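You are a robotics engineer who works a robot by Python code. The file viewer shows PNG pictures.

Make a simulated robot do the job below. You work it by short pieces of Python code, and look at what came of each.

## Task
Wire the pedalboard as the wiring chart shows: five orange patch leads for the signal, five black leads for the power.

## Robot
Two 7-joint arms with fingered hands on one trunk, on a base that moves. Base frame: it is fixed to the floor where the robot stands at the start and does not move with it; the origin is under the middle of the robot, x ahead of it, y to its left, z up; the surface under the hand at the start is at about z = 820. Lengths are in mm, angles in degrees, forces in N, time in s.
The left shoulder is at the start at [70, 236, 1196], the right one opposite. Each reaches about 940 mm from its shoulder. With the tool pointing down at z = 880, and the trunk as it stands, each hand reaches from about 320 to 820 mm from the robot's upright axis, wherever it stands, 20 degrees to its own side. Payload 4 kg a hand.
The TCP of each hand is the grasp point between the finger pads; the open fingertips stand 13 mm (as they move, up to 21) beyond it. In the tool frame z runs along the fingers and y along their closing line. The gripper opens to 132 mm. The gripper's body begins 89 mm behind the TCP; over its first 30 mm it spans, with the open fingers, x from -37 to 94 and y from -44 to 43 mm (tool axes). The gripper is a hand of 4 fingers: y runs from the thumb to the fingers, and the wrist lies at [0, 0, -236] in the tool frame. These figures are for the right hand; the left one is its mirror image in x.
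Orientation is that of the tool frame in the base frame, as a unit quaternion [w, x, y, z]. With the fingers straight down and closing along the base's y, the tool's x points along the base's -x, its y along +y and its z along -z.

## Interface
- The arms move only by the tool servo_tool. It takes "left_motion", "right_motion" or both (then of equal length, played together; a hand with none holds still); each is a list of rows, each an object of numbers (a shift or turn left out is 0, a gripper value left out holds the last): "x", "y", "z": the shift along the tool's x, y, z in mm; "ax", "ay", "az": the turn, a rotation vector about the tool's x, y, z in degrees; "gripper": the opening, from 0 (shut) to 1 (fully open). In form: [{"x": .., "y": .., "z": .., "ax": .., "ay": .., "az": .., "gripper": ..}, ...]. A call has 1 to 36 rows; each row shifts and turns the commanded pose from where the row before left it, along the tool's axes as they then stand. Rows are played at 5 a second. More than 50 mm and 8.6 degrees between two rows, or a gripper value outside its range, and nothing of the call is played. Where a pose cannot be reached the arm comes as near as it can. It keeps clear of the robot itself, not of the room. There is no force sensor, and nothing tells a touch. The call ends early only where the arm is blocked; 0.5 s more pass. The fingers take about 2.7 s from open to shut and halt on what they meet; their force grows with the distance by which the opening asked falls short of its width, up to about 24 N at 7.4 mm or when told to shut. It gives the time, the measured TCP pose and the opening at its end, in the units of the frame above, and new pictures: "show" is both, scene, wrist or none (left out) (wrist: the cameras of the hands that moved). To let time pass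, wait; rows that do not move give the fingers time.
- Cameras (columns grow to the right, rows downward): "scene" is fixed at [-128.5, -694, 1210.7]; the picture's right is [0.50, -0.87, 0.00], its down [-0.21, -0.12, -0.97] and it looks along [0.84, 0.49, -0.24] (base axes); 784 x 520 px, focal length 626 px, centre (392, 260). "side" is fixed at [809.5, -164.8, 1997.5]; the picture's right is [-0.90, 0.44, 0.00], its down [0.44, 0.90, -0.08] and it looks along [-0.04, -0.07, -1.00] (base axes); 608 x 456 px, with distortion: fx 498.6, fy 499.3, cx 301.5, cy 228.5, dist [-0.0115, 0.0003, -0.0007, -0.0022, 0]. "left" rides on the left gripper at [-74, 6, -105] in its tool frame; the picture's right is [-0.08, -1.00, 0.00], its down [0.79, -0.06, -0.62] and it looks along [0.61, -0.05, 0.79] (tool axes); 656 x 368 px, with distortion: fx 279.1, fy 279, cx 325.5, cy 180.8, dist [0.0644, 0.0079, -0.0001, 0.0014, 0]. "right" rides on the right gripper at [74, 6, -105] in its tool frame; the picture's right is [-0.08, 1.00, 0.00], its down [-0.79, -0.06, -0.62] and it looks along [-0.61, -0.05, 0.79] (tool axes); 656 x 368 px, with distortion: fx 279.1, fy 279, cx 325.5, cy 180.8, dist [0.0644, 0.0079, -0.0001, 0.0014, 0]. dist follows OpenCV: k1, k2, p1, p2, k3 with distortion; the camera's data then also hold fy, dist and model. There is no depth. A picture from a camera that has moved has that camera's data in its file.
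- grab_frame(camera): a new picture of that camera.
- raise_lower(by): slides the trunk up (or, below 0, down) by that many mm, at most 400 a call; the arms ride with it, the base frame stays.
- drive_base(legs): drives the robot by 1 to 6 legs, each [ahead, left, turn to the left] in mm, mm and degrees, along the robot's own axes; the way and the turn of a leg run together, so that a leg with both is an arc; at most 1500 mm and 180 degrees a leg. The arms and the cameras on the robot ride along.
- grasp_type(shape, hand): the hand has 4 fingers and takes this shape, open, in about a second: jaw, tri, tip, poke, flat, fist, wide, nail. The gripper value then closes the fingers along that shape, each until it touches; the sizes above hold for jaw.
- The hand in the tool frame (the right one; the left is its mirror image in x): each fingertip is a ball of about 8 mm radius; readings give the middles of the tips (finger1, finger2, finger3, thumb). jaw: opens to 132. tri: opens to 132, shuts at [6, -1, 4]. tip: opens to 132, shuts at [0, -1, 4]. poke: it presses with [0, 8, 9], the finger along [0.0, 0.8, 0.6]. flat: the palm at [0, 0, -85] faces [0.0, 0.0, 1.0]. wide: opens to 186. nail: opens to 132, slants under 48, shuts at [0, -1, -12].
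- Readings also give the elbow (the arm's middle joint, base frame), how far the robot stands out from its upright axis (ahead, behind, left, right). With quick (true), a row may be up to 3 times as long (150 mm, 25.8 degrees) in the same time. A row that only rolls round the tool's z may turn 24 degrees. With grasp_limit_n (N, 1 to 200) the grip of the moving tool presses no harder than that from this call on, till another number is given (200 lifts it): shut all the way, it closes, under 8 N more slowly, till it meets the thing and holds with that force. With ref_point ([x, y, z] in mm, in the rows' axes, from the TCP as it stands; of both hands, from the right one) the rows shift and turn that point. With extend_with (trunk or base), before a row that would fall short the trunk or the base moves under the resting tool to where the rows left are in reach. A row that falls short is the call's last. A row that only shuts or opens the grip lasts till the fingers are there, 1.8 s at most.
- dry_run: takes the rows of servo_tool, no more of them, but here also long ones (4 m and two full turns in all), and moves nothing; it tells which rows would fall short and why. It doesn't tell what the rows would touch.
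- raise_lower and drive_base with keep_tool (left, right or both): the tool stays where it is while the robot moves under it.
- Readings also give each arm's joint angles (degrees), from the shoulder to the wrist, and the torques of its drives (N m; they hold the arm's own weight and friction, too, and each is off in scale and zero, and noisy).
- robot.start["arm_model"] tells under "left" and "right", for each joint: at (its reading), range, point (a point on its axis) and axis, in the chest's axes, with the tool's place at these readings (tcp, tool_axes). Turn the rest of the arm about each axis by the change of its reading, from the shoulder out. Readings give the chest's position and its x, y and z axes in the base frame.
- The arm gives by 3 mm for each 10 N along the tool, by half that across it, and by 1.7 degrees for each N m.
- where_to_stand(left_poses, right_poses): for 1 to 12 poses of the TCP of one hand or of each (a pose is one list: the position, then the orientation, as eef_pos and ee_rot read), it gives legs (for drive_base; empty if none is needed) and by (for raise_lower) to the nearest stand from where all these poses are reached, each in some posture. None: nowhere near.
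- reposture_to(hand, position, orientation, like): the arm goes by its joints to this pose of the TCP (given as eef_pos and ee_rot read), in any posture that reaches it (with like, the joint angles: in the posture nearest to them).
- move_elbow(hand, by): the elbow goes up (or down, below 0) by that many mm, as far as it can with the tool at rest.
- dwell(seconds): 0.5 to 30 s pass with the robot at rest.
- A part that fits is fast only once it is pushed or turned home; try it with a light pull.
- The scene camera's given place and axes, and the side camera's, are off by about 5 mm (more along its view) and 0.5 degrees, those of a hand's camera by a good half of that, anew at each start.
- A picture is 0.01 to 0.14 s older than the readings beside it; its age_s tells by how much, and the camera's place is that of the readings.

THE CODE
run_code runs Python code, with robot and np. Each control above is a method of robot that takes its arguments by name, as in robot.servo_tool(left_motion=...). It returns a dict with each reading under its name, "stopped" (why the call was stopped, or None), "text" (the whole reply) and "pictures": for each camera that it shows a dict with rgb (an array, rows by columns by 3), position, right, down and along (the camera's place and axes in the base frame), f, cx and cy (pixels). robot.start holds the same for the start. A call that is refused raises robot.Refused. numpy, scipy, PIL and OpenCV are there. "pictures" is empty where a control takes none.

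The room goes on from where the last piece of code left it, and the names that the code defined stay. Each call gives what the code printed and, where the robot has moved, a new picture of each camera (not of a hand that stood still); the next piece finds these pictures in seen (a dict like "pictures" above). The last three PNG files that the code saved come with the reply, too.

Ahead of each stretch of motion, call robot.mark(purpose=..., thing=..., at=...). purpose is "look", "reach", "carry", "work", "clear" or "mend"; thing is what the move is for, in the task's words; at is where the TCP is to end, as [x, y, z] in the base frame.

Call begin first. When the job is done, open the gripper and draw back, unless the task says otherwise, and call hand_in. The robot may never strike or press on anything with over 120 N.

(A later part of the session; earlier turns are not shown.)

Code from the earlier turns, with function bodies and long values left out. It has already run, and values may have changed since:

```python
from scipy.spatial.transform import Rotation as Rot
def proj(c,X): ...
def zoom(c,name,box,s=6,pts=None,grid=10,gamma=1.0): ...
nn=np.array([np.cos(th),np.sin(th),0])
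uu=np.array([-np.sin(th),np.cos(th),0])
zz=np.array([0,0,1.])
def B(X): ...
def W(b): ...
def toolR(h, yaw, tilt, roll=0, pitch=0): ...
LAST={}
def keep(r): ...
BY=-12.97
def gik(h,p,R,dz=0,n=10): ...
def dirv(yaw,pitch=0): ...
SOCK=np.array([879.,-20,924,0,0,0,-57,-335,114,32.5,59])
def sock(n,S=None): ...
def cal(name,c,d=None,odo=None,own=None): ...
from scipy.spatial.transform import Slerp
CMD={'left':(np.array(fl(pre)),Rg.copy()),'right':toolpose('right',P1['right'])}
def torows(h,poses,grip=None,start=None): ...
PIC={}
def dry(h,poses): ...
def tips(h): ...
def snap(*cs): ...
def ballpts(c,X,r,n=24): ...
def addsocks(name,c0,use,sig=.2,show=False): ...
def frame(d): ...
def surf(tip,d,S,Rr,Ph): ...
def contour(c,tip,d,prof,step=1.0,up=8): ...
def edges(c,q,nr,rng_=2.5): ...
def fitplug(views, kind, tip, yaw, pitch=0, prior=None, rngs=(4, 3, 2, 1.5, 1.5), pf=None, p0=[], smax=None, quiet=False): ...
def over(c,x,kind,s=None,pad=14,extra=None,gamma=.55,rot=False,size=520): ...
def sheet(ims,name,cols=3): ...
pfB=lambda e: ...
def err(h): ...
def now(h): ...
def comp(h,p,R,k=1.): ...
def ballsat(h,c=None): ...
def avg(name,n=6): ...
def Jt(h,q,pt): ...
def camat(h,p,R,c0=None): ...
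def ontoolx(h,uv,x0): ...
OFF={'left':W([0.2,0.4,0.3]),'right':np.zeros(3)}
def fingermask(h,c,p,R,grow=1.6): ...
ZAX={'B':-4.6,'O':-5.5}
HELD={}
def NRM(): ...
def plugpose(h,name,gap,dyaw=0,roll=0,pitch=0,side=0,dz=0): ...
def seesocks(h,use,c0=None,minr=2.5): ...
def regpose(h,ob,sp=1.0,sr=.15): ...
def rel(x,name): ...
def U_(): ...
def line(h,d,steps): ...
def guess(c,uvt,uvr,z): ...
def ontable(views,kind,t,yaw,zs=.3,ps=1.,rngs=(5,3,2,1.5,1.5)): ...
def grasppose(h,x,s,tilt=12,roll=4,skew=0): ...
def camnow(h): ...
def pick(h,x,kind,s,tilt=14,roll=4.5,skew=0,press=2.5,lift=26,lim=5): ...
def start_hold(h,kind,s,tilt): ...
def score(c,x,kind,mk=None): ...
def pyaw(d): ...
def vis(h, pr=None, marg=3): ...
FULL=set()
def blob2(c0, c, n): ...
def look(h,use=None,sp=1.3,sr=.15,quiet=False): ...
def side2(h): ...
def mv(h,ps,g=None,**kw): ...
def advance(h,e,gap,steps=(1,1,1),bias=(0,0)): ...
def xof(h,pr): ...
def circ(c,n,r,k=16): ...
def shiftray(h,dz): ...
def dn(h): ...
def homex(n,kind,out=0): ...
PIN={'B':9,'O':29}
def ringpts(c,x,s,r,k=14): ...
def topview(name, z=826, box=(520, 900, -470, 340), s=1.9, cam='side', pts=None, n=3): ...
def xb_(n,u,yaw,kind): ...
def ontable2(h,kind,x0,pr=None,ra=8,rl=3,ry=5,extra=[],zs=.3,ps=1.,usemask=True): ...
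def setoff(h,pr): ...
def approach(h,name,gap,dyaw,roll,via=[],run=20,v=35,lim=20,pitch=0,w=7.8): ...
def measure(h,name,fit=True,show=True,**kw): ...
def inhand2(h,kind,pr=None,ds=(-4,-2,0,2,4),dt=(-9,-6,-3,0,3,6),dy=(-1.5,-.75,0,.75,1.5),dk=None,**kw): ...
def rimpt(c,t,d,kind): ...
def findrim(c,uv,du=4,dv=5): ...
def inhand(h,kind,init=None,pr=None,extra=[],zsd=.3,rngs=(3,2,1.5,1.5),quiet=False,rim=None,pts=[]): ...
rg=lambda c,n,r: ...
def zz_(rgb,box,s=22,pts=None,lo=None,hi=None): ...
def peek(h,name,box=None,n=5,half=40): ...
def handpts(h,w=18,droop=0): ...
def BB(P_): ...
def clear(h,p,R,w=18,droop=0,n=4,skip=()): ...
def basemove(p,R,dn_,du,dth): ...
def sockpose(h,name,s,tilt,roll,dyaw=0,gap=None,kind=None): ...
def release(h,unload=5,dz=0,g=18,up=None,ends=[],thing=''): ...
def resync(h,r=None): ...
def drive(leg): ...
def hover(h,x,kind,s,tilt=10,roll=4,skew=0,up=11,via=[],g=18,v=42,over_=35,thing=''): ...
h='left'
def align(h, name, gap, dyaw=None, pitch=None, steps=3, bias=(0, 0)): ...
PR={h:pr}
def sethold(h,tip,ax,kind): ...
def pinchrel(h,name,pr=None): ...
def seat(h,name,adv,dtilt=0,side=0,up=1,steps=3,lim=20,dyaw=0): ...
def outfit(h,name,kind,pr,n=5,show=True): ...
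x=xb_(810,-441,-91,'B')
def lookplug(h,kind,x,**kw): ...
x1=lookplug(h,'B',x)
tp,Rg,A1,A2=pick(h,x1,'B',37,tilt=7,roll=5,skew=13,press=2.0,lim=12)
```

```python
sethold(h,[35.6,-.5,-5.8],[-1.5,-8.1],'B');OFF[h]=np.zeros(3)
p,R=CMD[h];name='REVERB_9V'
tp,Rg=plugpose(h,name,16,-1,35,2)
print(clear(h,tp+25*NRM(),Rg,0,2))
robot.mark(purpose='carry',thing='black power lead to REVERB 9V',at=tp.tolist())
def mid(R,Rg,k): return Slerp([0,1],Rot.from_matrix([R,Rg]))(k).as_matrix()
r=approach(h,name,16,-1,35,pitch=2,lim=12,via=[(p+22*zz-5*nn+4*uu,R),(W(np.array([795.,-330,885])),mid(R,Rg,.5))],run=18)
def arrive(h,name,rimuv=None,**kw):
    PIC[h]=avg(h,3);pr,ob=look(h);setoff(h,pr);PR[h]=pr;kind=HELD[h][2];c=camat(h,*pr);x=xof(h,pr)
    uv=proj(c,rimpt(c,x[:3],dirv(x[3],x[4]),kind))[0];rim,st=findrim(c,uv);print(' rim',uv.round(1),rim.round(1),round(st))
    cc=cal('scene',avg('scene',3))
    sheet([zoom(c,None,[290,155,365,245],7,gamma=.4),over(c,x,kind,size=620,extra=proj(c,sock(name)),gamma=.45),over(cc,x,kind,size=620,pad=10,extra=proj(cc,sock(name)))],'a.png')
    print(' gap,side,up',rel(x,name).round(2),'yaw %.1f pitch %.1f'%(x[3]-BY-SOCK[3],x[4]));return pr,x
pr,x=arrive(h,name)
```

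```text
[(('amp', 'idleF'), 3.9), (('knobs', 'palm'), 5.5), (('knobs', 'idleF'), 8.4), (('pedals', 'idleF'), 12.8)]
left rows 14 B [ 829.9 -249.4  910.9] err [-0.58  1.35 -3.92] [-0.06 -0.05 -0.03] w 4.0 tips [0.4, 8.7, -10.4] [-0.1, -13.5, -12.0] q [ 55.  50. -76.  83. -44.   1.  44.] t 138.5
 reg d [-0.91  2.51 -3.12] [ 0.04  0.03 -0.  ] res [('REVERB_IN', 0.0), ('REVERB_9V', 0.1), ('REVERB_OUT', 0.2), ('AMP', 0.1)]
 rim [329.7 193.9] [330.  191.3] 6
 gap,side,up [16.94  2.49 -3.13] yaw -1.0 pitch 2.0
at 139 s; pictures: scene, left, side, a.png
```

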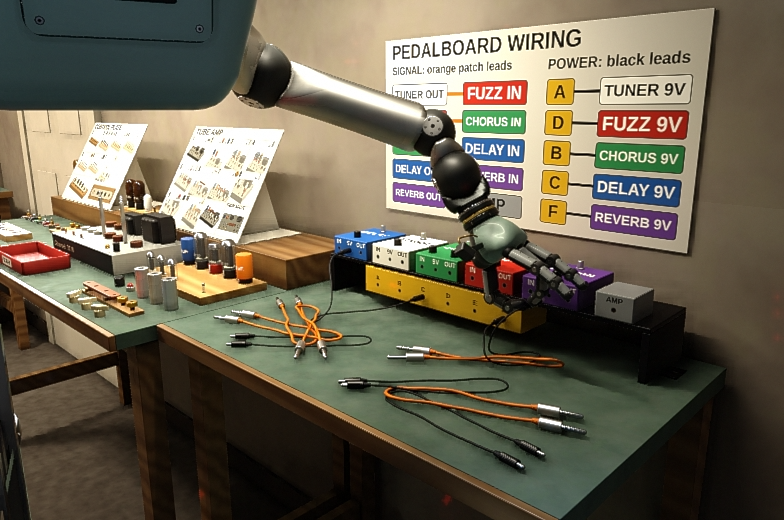

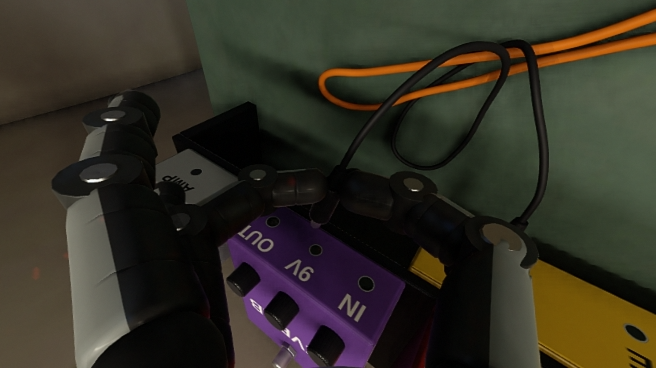

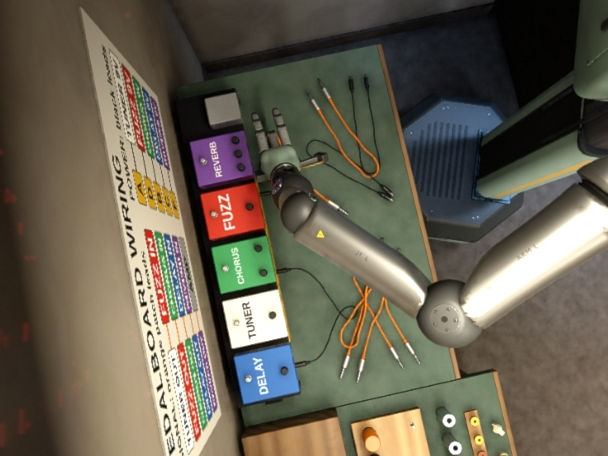

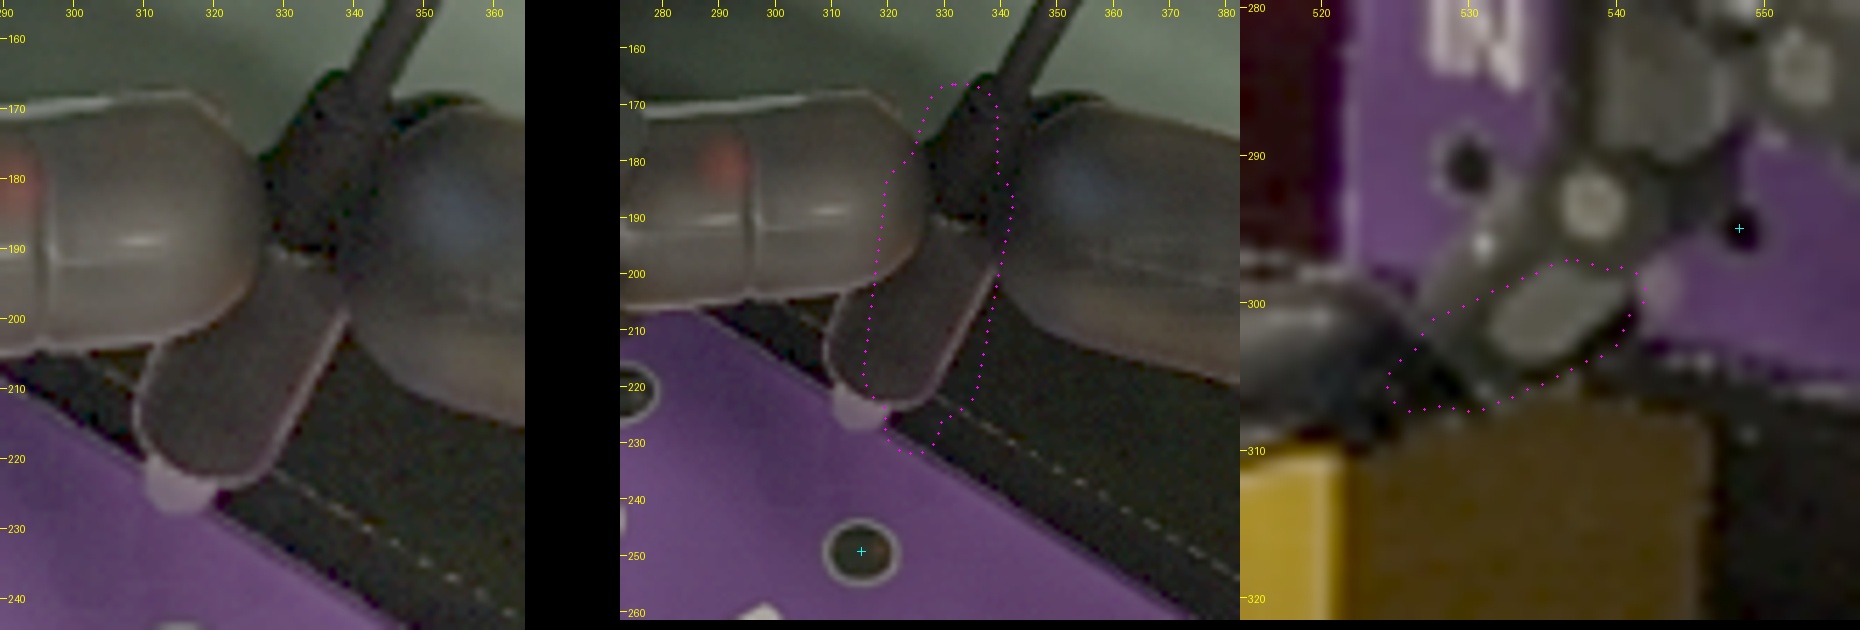

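```python
def fit2(h,pr=None,rim=None,pts=[],zsd=.6,ksd=15,ks=(-12,-6,0,6,12),dt=(-6,-3,0,3,6),ds=(-2,0,2),dy=(-1,0,1),extra=[],show=True,name=None,rimsd=.4):
    p,R=pr or PR[h];t0,d0,kind=HELD[h];c=camat(h,p,R);mk=fingermask(h,c,p,R);y0=(tips(h)[1,1]+tips(h)[3,1])/2+.3;s0=t0[0]/d0[0]
    tl=np.degrees(np.arctan2(d0[2],abs(d0[0])));k0=np.degrees(np.arcsin(d0[1]));cand=[]
    for a in dt:
        for k in ks:
            d=np.array([np.sign(d0[0])*np.cos(np.radians(tl+a)),np.tan(np.radians(k0+k)),np.sin(np.radians(tl+a))]);d/=np.linalg.norm(d)
            for y in dy:
                for s in ds:
                    t=np.array([0,y0+y,ZAX[kind]])+(s0+s)*d;cand.append((score(c,np.r_[p+R@t,pyaw(R@d)],kind,mk),t,d))
    cand.sort(key=lambda a:-a[0])
    def prior(t,d,x):
        tt=R.T@(t-p);dd=R.T@d;X=tt-dd*tt[0]/dd[0];o=[(X[2]-ZAX[kind])/zsd,(X[1]-y0)/2,np.degrees(dd[1])/ksd]
        if rim is not None: o.append((proj(c,rimpt(c,t,d,kind))[0,1]-rim[1])/rimsd)
        for cc_,s_,uv,sg in pts: o+=list((proj(cc_,t-s_*d)[0]-uv)/sg)
        return o
    best=None
    for _,t,d in cand[:4]:
        x=fitplug([(c,1,mk)]+extra,kind,p+R@t,*pyaw(R@d),prior=prior,rngs=(2,1.5),quiet=True);s=score(c,x,kind,mk)-3*np.sum(np.square(prior(x[:3],dirv(x[3],x[4]),x)))
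        if best is None or s>best[0]: best=(s,x)
    x=best[1];x=fitplug([(c,1,mk)]+extra,kind,x[:3],x[3],x[4],prior=prior,rngs=(1.5,1.5))
    tt=R.T@(x[:3]-p);dd=R.T@dirv(x[3],x[4]);HELD[h]=(tt,dd,kind);X=tt-dd*tt[0]/dd[0]
    print(' in hand: tip',tt.round(1),'s %.1f'%(tt[0]/dd[0]),'axis',X[1:].round(1),'tilt %.1f skew %.1f'%(np.degrees(np.arctan2(dd[2],abs(dd[0]))),np.degrees(np.arcsin(dd[1]))),'priors',np.round(prior(x[:3],dirv(x[3],x[4]),x),1))
    if name: print(' gap,side,up',rel(x,name).round(2),'yaw %.1f pitch %.1f'%(x[3]-BY-SOCK[3],x[4]))
    if show:
        cc=cal('scene',avg('scene',3));ex=lambda c:proj(c,sock(name)) if name else None
        sheet([over(c,x,kind,size=700,extra=ex(c),gamma=.45,pad=8),over(cc,x,kind,size=700,pad=6,extra=ex(cc))],'a.png')
    return x
cc=cal('scene',avg('scene',5));H0=HELD[h]
x=fit2(h,rim=(333,191.3),ks=(6,9,12,15),name=name,show=False);HELD[h]=H0
x=fit2(h,rim=(333,191.3),ks=(6,9,12,15),pts=[(cc,2.4,np.array([543.0,298.9]),.35)],name=name)
```

```text
fit tip [ 862.2 -248.2  921.4] yaw -13.2 pitch 8.3 [] sd [0.6 0.4 0.5 0.7 0.8] [(61, 0.27)]
 in hand: tip [33.2  5.  -5.5] s 34.4 axis [-3.7 -8.4] tilt 5.0 skew 14.6 priors [-0.2 -0.8  1.  -0. ]
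 gap,side,up [19.37 -2.22 -0.39] yaw -12.5 pitch 8.3
fit tip [ 863.  -249.   920.9] yaw -12.3 pitch 7.1 [] sd [0.4 0.3 0.3 0.6 0.7] [(64, 0.21)]
 in hand: tip [33.9  5.3 -4.6] s 35.0 axis [-2.6 -7.9] tilt 5.5 skew 13.2 priors [ 0.7 -0.3  0.9  0.4 -1.   0.1]
 gap,side,up [18.55 -3.04 -0.92] yaw -11.6 pitch 7.1
at 139 s; pictures: a.png
```

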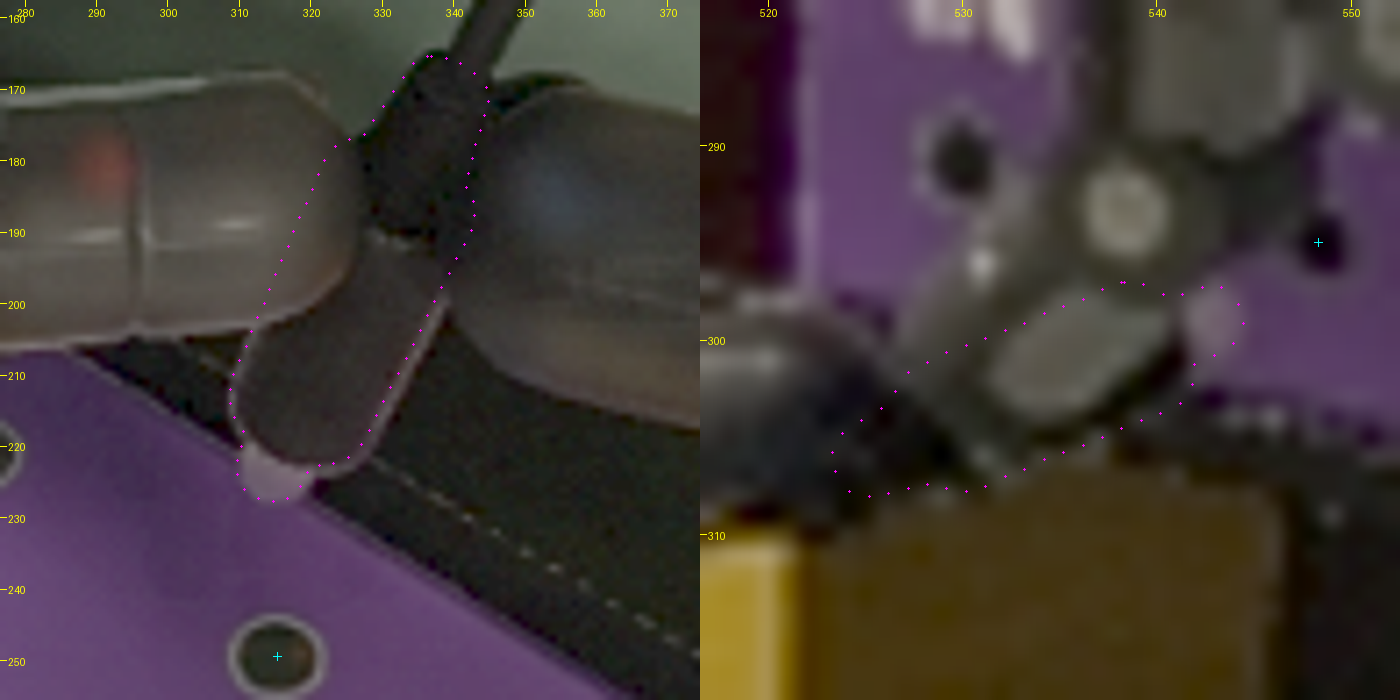

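```python
def align(h,name,gap,dyaw=None,pitch=None,steps=3,bias=(0,0),droll=0):
    p,R=CMD[h];x=xof(h,PR[h]);e=rel(x,name);t=HELD[h][0];sg=1 if h=='right' else -1
    dy=0 if dyaw is None else BY+SOCK[3]+dyaw-x[3];dp=0 if pitch is None else pitch-x[4]
    Q=Rot.from_rotvec(np.radians(dy)*zz)*Rot.from_rotvec(-np.radians(dp)*U_())*Rot.from_rotvec(sg*np.radians(droll)*dirv(x[3],x[4]));o=[]
    lat=-(e[1]-bias[0])*U_()-(e[2]-bias[1])*zz
    for i in range(1,steps+1):
        k=min(1,i/max(1,steps-1));a=i/steps;Ri=Rot.from_rotvec(Q.as_rotvec()*k).as_matrix()@R
        o.append((p+R@t-Ri@t+lat*k+(e[0]-gap)*a*NRM(),Ri))
    cl=clear(h,o[-1][0]+OFF[h]+(gap+PIN[HELD[h][2]])*NRM(),o[-1][1],0,2);print(' clearance at home',cl)
    return o,cl[0][1]
for dy_,pt_,dr in[(-4,3,0),(-4,3,6),(-4,4,10),(-5,5,10)]: ps,cl=align(h,name,4,dy_,pt_,4,droll=dr)
```

```text
clearance at home [(('knobs', 'idleF'), -1.5), (('amp', 'idleF'), 4.6), (('pedals', 'idleF'), 8.3), (('knobs', 'palm'), 9.6)]
 clearance at home [(('knobs', 'idleF'), 0.2), (('pedals', 'palm'), 5.7), (('knobs', 'palm'), 7.4), (('pedals', 'idleF'), 10.8)]
 clearance at home [(('pedals', 'palm'), 1.1), (('knobs', 'idleF'), 1.9), (('knobs', 'palm'), 7.4), (('pedals', 'finger'), 12.9)]
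 clearance at home [(('pedals', 'palm'), 0.4), (('knobs', 'idleF'), 1.9), (('knobs', 'palm'), 6.5), (('pedals', 'idleF'), 13.1)]
at 139 s; pictures: none, as the robot has not moved
```

```python
ps,cl=align(h,name,4,-4.5,3.5,5,droll=5)
r=mv(h,ps)
pr,ob=look(h);setoff(h,pr);PR[h]=pr;print(rel(xof(h,pr),name))
x=fit2(h,rim=(333,191.3),ks=(0,),dt=(0,),ds=(0,),dy=(0,),name=name)
```

```text
clearance at home [(('knobs', 'idleF'), -0.1), (('pedals', 'palm'), 6.7), (('knobs', 'palm'), 7.1), (('pedals', 'idleF'), 10.2)]
left rows 5 B [ 845.3 -250.4  918. ] err [ 0.61  2.07 -0.38] [-0.26 -0.1   0.09] w 4.0 tips [0.4, 8.7, -10.4] [-0.1, -13.5, -12.0] q [ 53.  50. -73.  81. -42.   5.  49.] t 139.8
 reg d [ 1.78 -0.2   3.49] [-0.17 -0.03  0.1 ] res [('REVERB_IN', 0.1), ('AMP', 0.2)]
[ 2.23179764 -0.09112548  3.51680129]
fit tip [ 878.9 -245.3  925.5] yaw -3.2 pitch 2.9 [] sd [0.6 0.5 0.5 1.  1. ] [(53, 0.32)]
 in hand: tip [33.6  4.6 -5.4] s 34.4 axis [-2.1 -8.3] tilt 4.9 skew 11.2 priors [0.1 0.  0.7 0.1]
 gap,side,up [2.69 0.88 3.7 ] yaw -2.5 pitch 2.9
at 140 s; pictures: scene, left, side, a.png
```

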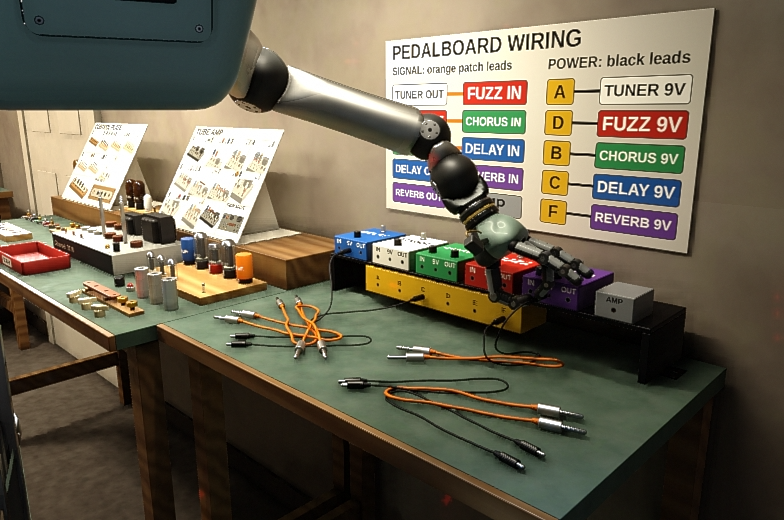

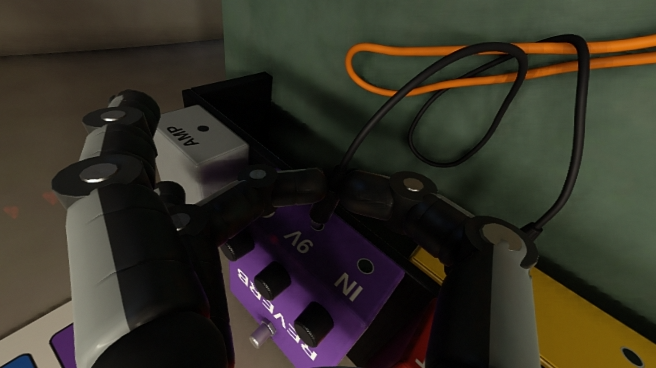

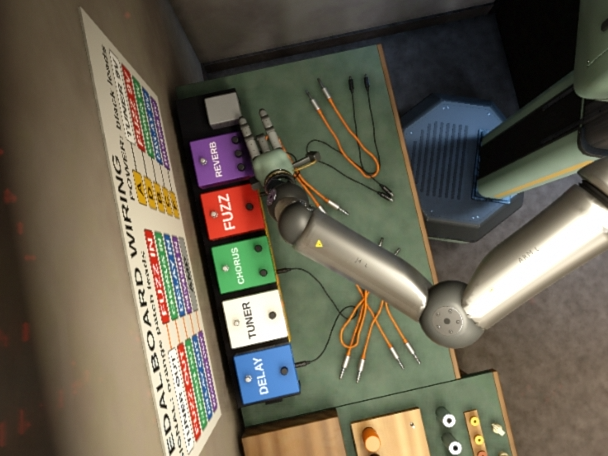

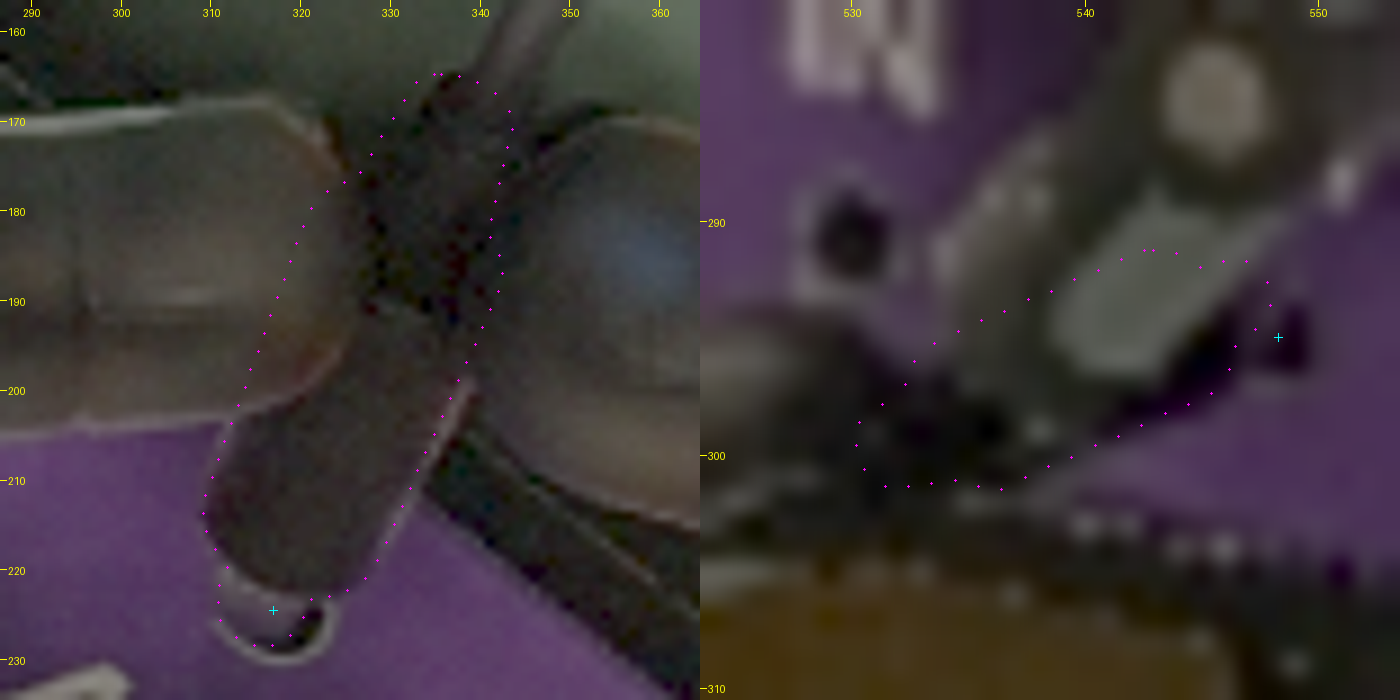

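```python
sethold(h,[33.8,4.95,-5.0],[-2.5,-8.1],'B')
x=xof(h,pr);e=rel(x,name);print(e)
ps=advance(h,e,2.2,steps=(1,1))
r=mv(h,ps)
pr,x,e=peek(h,name);PR[h]=pr
```

```text
[2.4383656  0.43621203 3.60989697]
left rows 2 B [ 844.9 -252.2  914.8] err [-0.01  0.69  0.03] [-0.26 -0.09  0.1 ] w 4.0 tips [0.4, 8.7, -10.4] [-0.1, -13.5, -12.0] q [ 52.  49. -73.  80. -41.   5.  49.] t 140.6
 reg d [-1.01 -1.27 -0.07] [-0.15  0.    0.07] res [('REVERB_IN', 0.1), ('AMP', 0.1)]
 gap,side,up [ 3.19 -1.31 -0.09] yaw -3.6 pitch 3.3 [19.24, 4.95, 10.97, 4.61, 0.95, 0.05, -0.08]
at 141 s; pictures: scene, left, side, a.png
```

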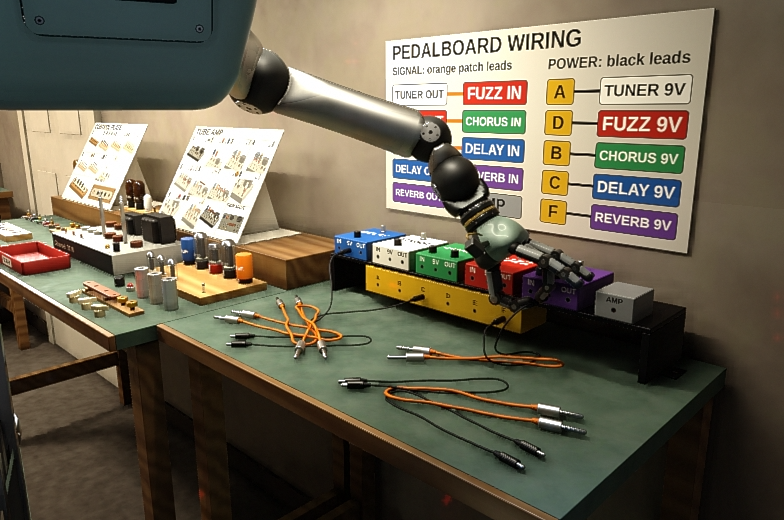

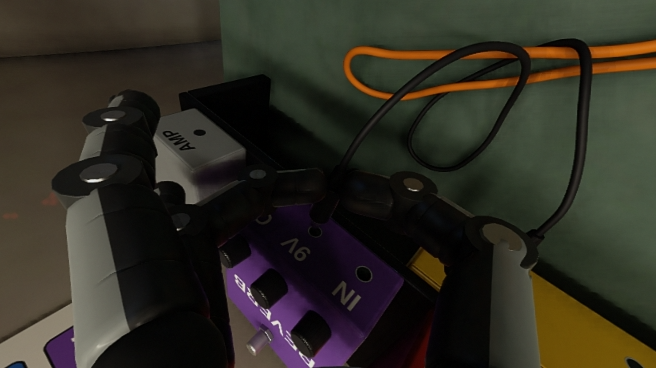

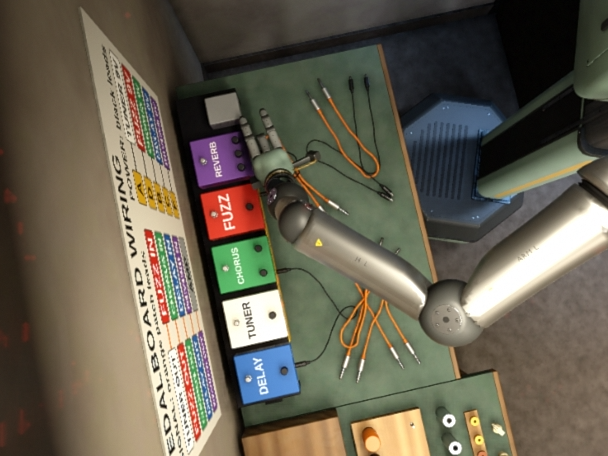

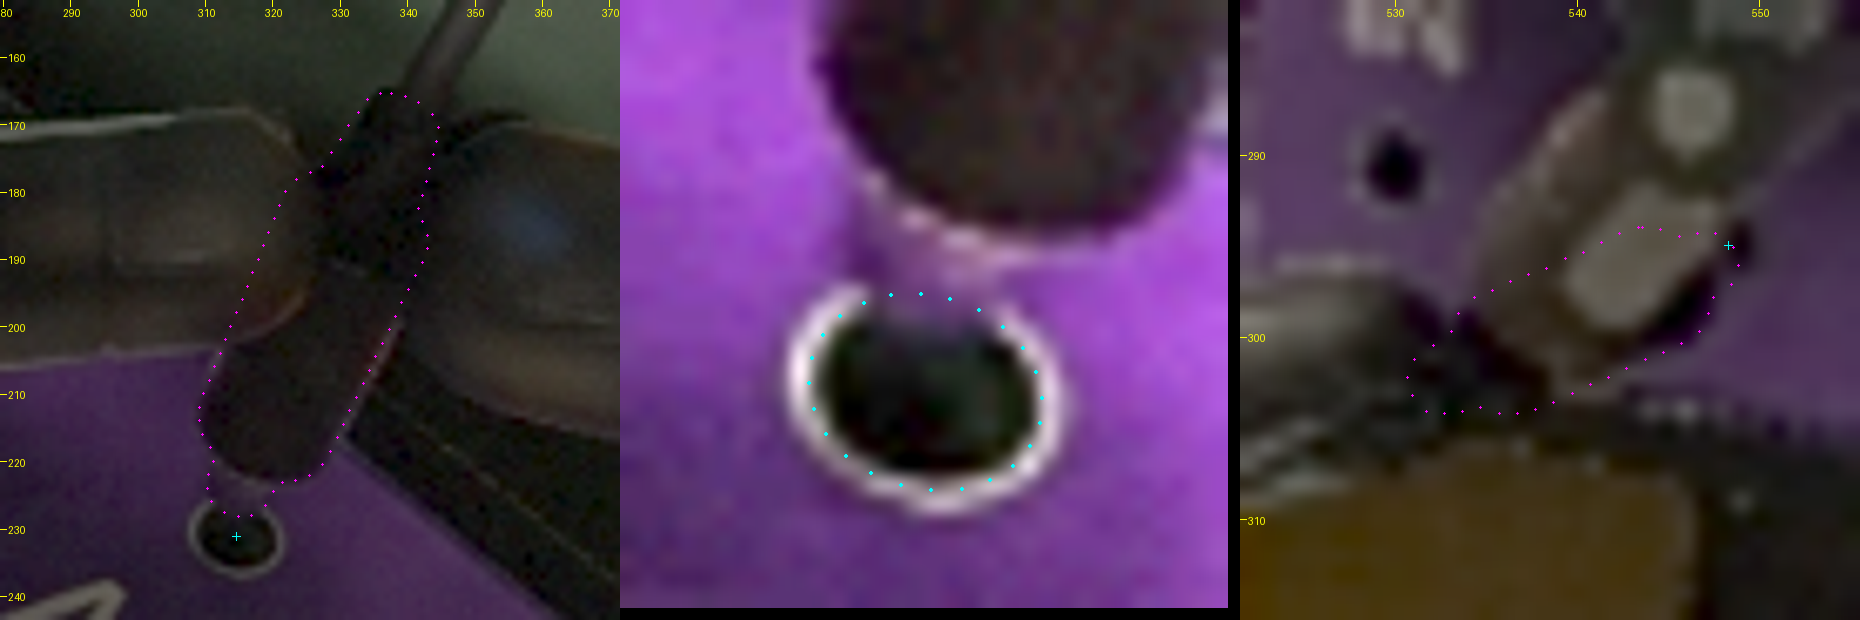

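```python
ps=advance(h,e,-3,steps=(.5,1,1),bias=(-.3,0.2))
robot.mark(purpose='work',thing='black power lead into REVERB 9V',at=(ps[-1][0]+7*NRM()).tolist())
r=mv(h,ps)
pr,x,e=peek(h,name);PR[h]=pr;print(pinchrel(h,name))
```

```text
left rows 3 B [ 851.3 -251.   914.5] err [ 0.16  0.96 -0.64] [-0.24 -0.19  0.05] w 3.9 tips [0.4, 8.7, -10.4] [-0.1, -13.5, -12.0] q [ 53.  49. -73.  79. -42.   6.  48.] t 141.7
 reg d [-0.85  0.11 -0.19] [-0.14  0.    0.08] res [('REVERB_IN', 0.1), ('AMP', 0.1)]
 gap,side,up [-2.15 -0.19  0.01] yaw -3.6 pitch 3.3 [20.26, 4.38, 12.0, 3.09, 1.71, -0.37, -0.1]
[32.47597402  1.96463199 -2.01450286]
at 142 s; pictures: scene, left, side, a.png
```

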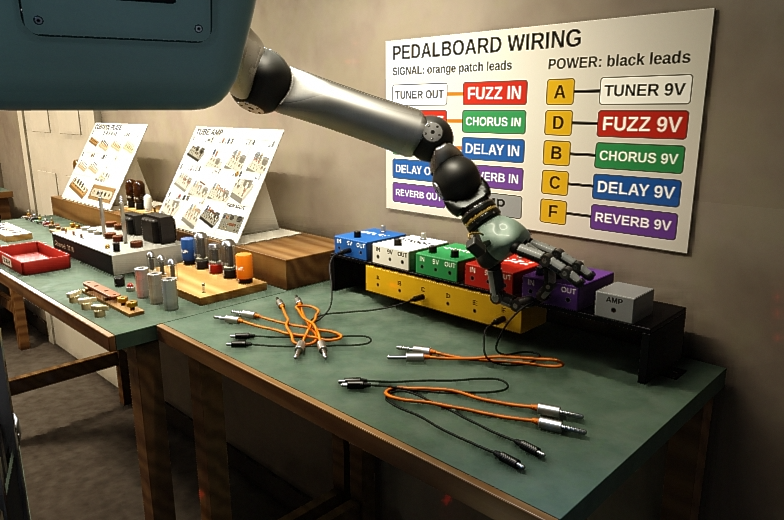

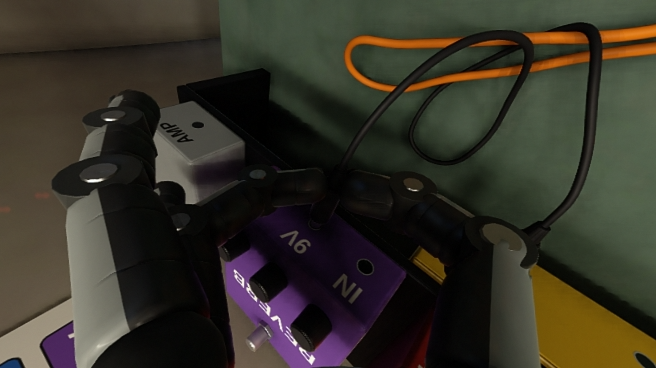

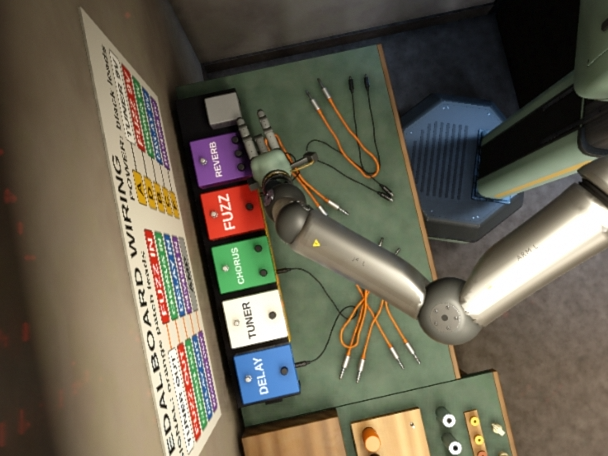

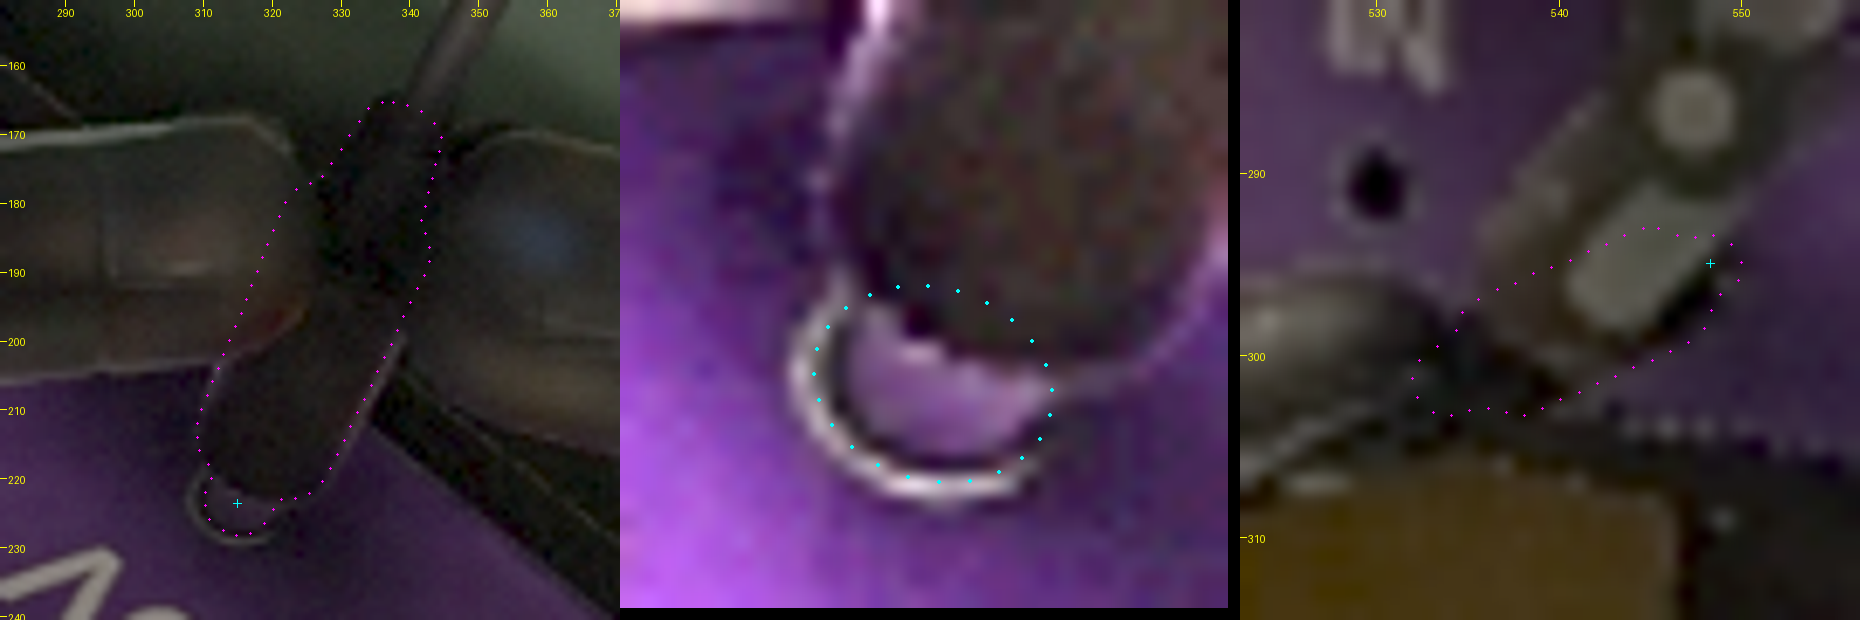

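```python
pr=seat(h,name,11,side=0,up=.5,steps=4)
ims=outfit(h,name,'B',pr)
```

```text
left rows 4 B [ 858.4 -253.1  914.5] err [-3.64  0.99 -3.16] [-0.09  0.14 -0.08] w 1.1 tips [0.2, 7.6, -11.0] [-0.1, -13.5, -12.0] q [ 54.  47. -73.  76. -43.   7.  48.] t 142.9
 reg d [-3.78 -0.59 -1.65] [-0.07  0.01 -0.01] res [('REVERB_IN', 0.1), ('AMP', 0.1)]
 pinch [32.48  1.96 -2.01] -> [25.24 -0.65 -1.14] [24.78, 5.78, 13.92, 0.68, 3.41, -1.49, -0.22] [(('knobs', 'idleF'), 2.7), (('knobs', 'palm'), 6.5)]
at 143 s; pictures: scene, left, side, a.png
```

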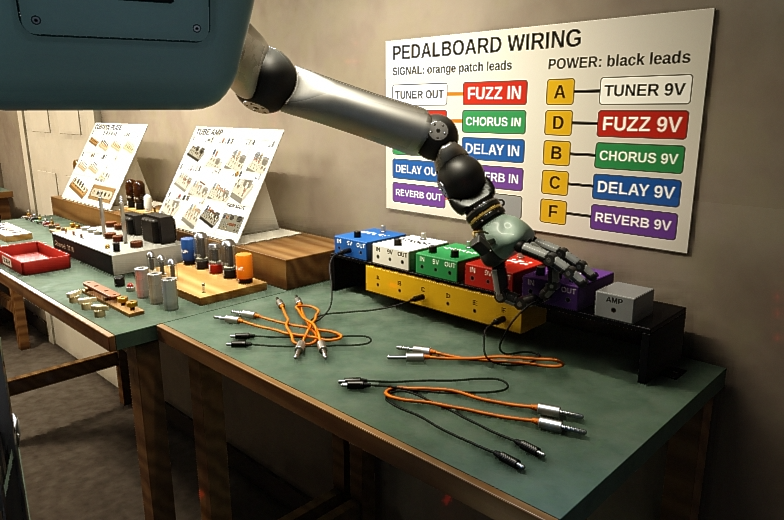

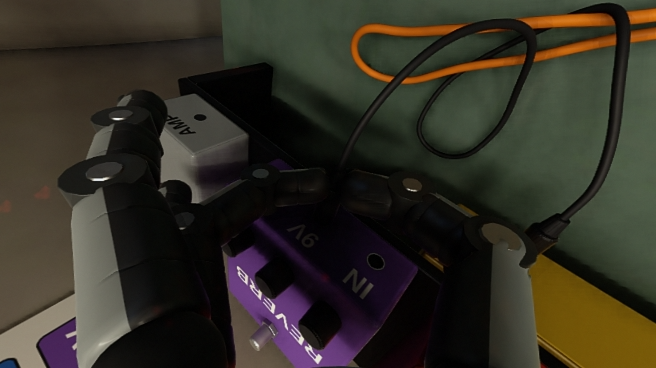

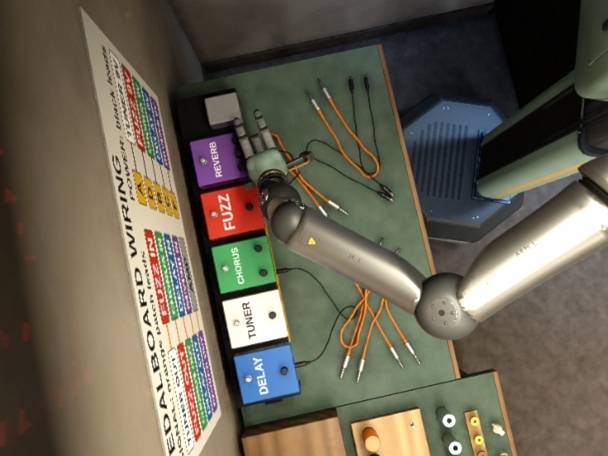

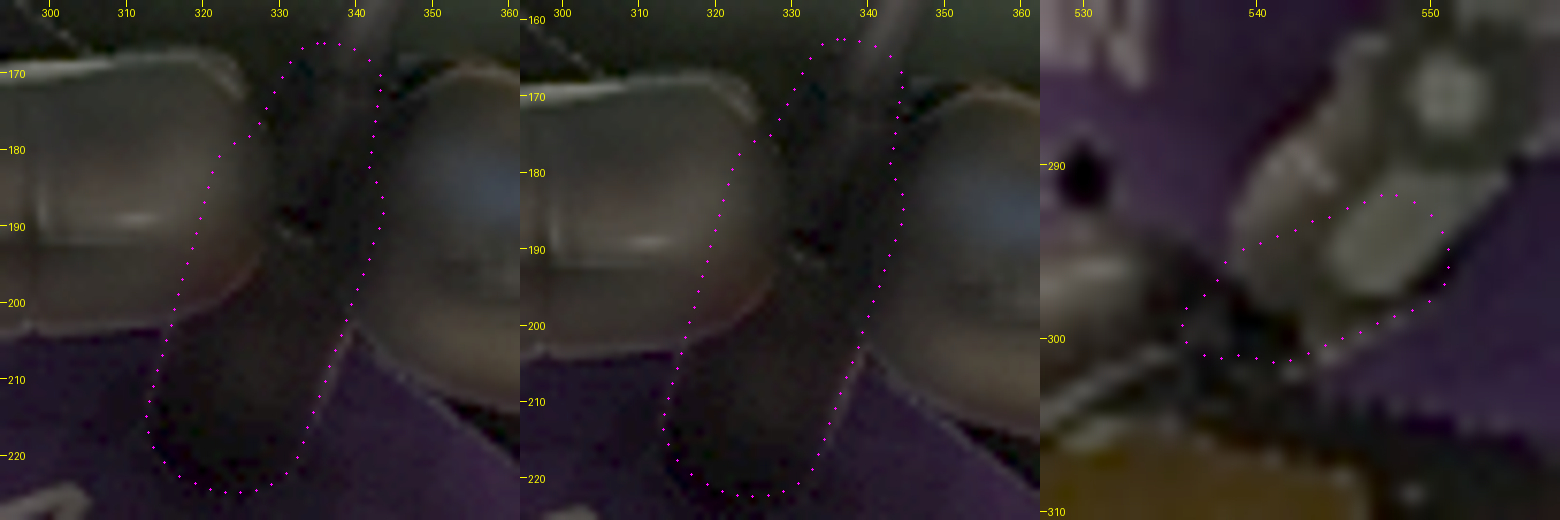

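```python
def confirm(h,name,adv=2.6):
    e0=pinchrel(h,name);p,R=CMD[h];r=mv(h,[(p+adv*NRM(),R)]);pr,ob=look(h);setoff(h,pr);PR[h]=pr;e=pinchrel(h,name)
    print(' advanced',round(e0[0]-e[0],2),e.round(2),LAST[h+'_joint torques']);return e0[0]-e[0]
confirm(h,name)
def frombase(p,R,n_,u_,th):
    # the pose as it would lie for the present base if the base stood at n,u,heading th
    x0=np.array(LAST['robot x, y, heading']);Rz=Rot.from_euler('z',x0[2]-(BY+th),degrees=True).as_matrix()
    return np.r_[x0[:2],0]+Rz@(p-W(np.array([n_,u_,0.]))),Rz@R
OFF['right']=np.zeros(3)
T={'O2a':grasppose('right',xb_(718,-393,-74,'O'),55,8,4),'O2b':grasppose('right',xb_(688,-413,-71,'O'),55,8,4),'ROUT':sockpose('right','REVERB_OUT',55,6,35),'AMP':sockpose('right','AMP',55,6,35),
   'B2a':grasppose('right',xb_(610,-401,-96,'B'),37,8,4),'B2b':grasppose('right',xb_(573,-398,-96,'B'),37,8,4),'D':sockpose('right','D',36,12,6,4),'F9':sockpose('right','FUZZ_9V',36,6,35),
   'B3':grasppose('right',xb_(582,-85,136,'B'),37,8,4),'FOUT':sockpose('right','FUZZ_OUT',60,5,22),'COUT':sockpose('right','CHORUS_OUT',60,5,22),'TOUT':sockpose('right','TUNER_OUT',60,5,22)}
for k,(p,R) in T.items():
    o=gik('right',*frombase(p,R,200,-62,0));print(k,o[0].round(),round(float(o[1]),1),round(o[3]))
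```

```text
left rows 1 B [ 858.6 -253.1  914.4] err [-6.09  1.04 -3.26] [-0.07  0.19 -0.15] w 1.1 tips [0.1, 7.7, -9.6] [-0.1, -13.5, -12.0] q [ 54.  47. -73.  76. -43.   7.  48.] t 143.4
 reg d [-2.49  0.07 -0.07] [-0.02 -0.   -0.05] res [('REVERB_IN', 0.0), ('AMP', 0.1)]
 advanced 0.11 [25.12 -0.61 -1.2 ] [25.38, 6.77, 15.11, 0.08, 4.2, -2.04, -0.24]
O2a [  7.   7.   4.  88. -45. -89.  25.] 0.0 26
O2b [  1.   6.   9.  95. -44. -89.  16.] 0.0 26
ROUT [ 69.  35. -92.  51. -52.  27.  21.] 0.0 32
AMP [ 71.  36. -98.  41. -53.  37.  14.] 0.0 31
B2a [ -9.   9.  -0. 105.  -2. -92.  10.] 0.0 23
B2b [-16.   9.  -1. 110.   1. -92.   9.] 0.0 23
D [ 56.  -3. -58.  34. -57. -40.   6.] 0.0 20
F9 [ 68.  24. -88.  56. -49.  15.  32.] 0.0 35
B3 [  66.   18. -106.   84.  -66.  -12.  -70.] 0.0 18
FOUT [ 72.  23. -92.  57. -57.   7.  35.] 0.0 27
COUT [ 72.   8. -92.  47. -57.   4.  39.] 0.0 27
TOUT [  76.  -15. -118.   25.  -45.   25.   56.] 0.0 8
at 143 s; pictures: scene, side
```

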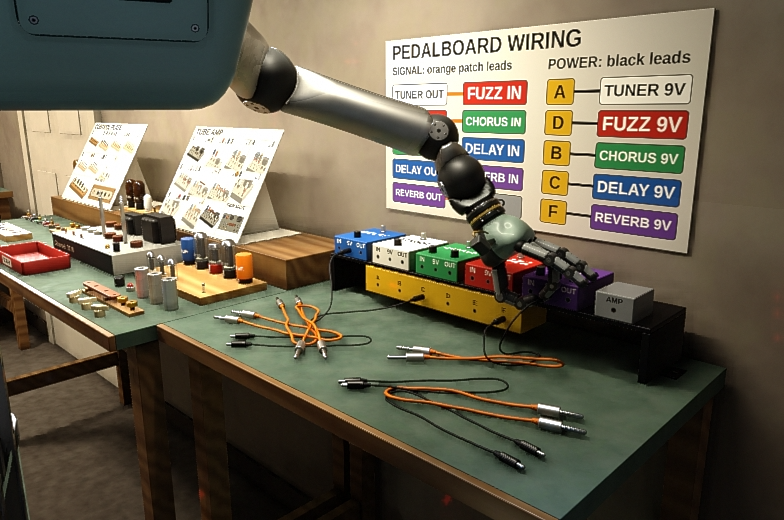

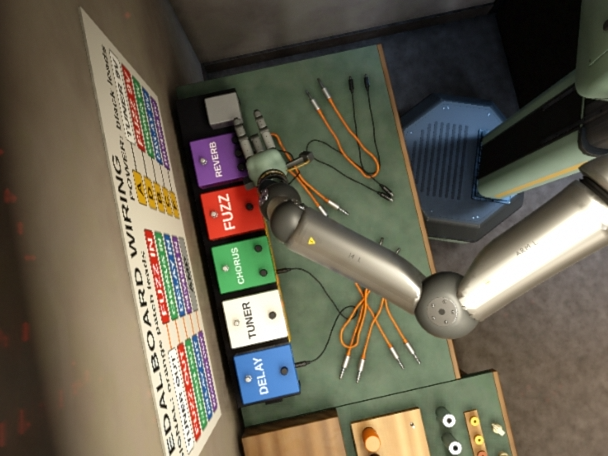

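```python
FULL.add(name)
r=release(h,5,-1.5,ends=[(W(np.array([744.,-140,1020])),toolR(h,BY+10,9,4))],thing='black power lead in REVERB 9V')
robot.mark(purpose='reach',thing='orange patch lead for REVERB OUT and AMP',at=T['O2a'][0].tolist())
def drive(leg):
    r=keep(robot.drive_base(legs=[leg]));x1=np.array(r['robot x, y, heading'])
    for h in('left','right'): resync(h,r);print(h,B(CMD[h][0]).round())
    print(r['stopped'],'base',B(np.r_[x1[:2],0]).round(1),x1[2]-BY,r['clock']);return r
r=drive([-22,160,21])
topview('t.png')
```

```text
left rows 8 B [ 742.3 -139.9 1021.8] err [-1.65  0.12  1.75] [-0.18 -0.38  0.25] w 18.4 tips [-0.1, 17.0, -11.4] [0.0, -18.9, -12.2] q [ 79.  55. -88. 117. -83. -18.  92.] t 147.6
left [ 688.  210. 1021.]
right [ 694. -373. 1330.]
None base [204.3 -59.4   0. ] -0.22999999999999865 149.7
at 150 s; pictures: scene, right, left, side, t.png
```

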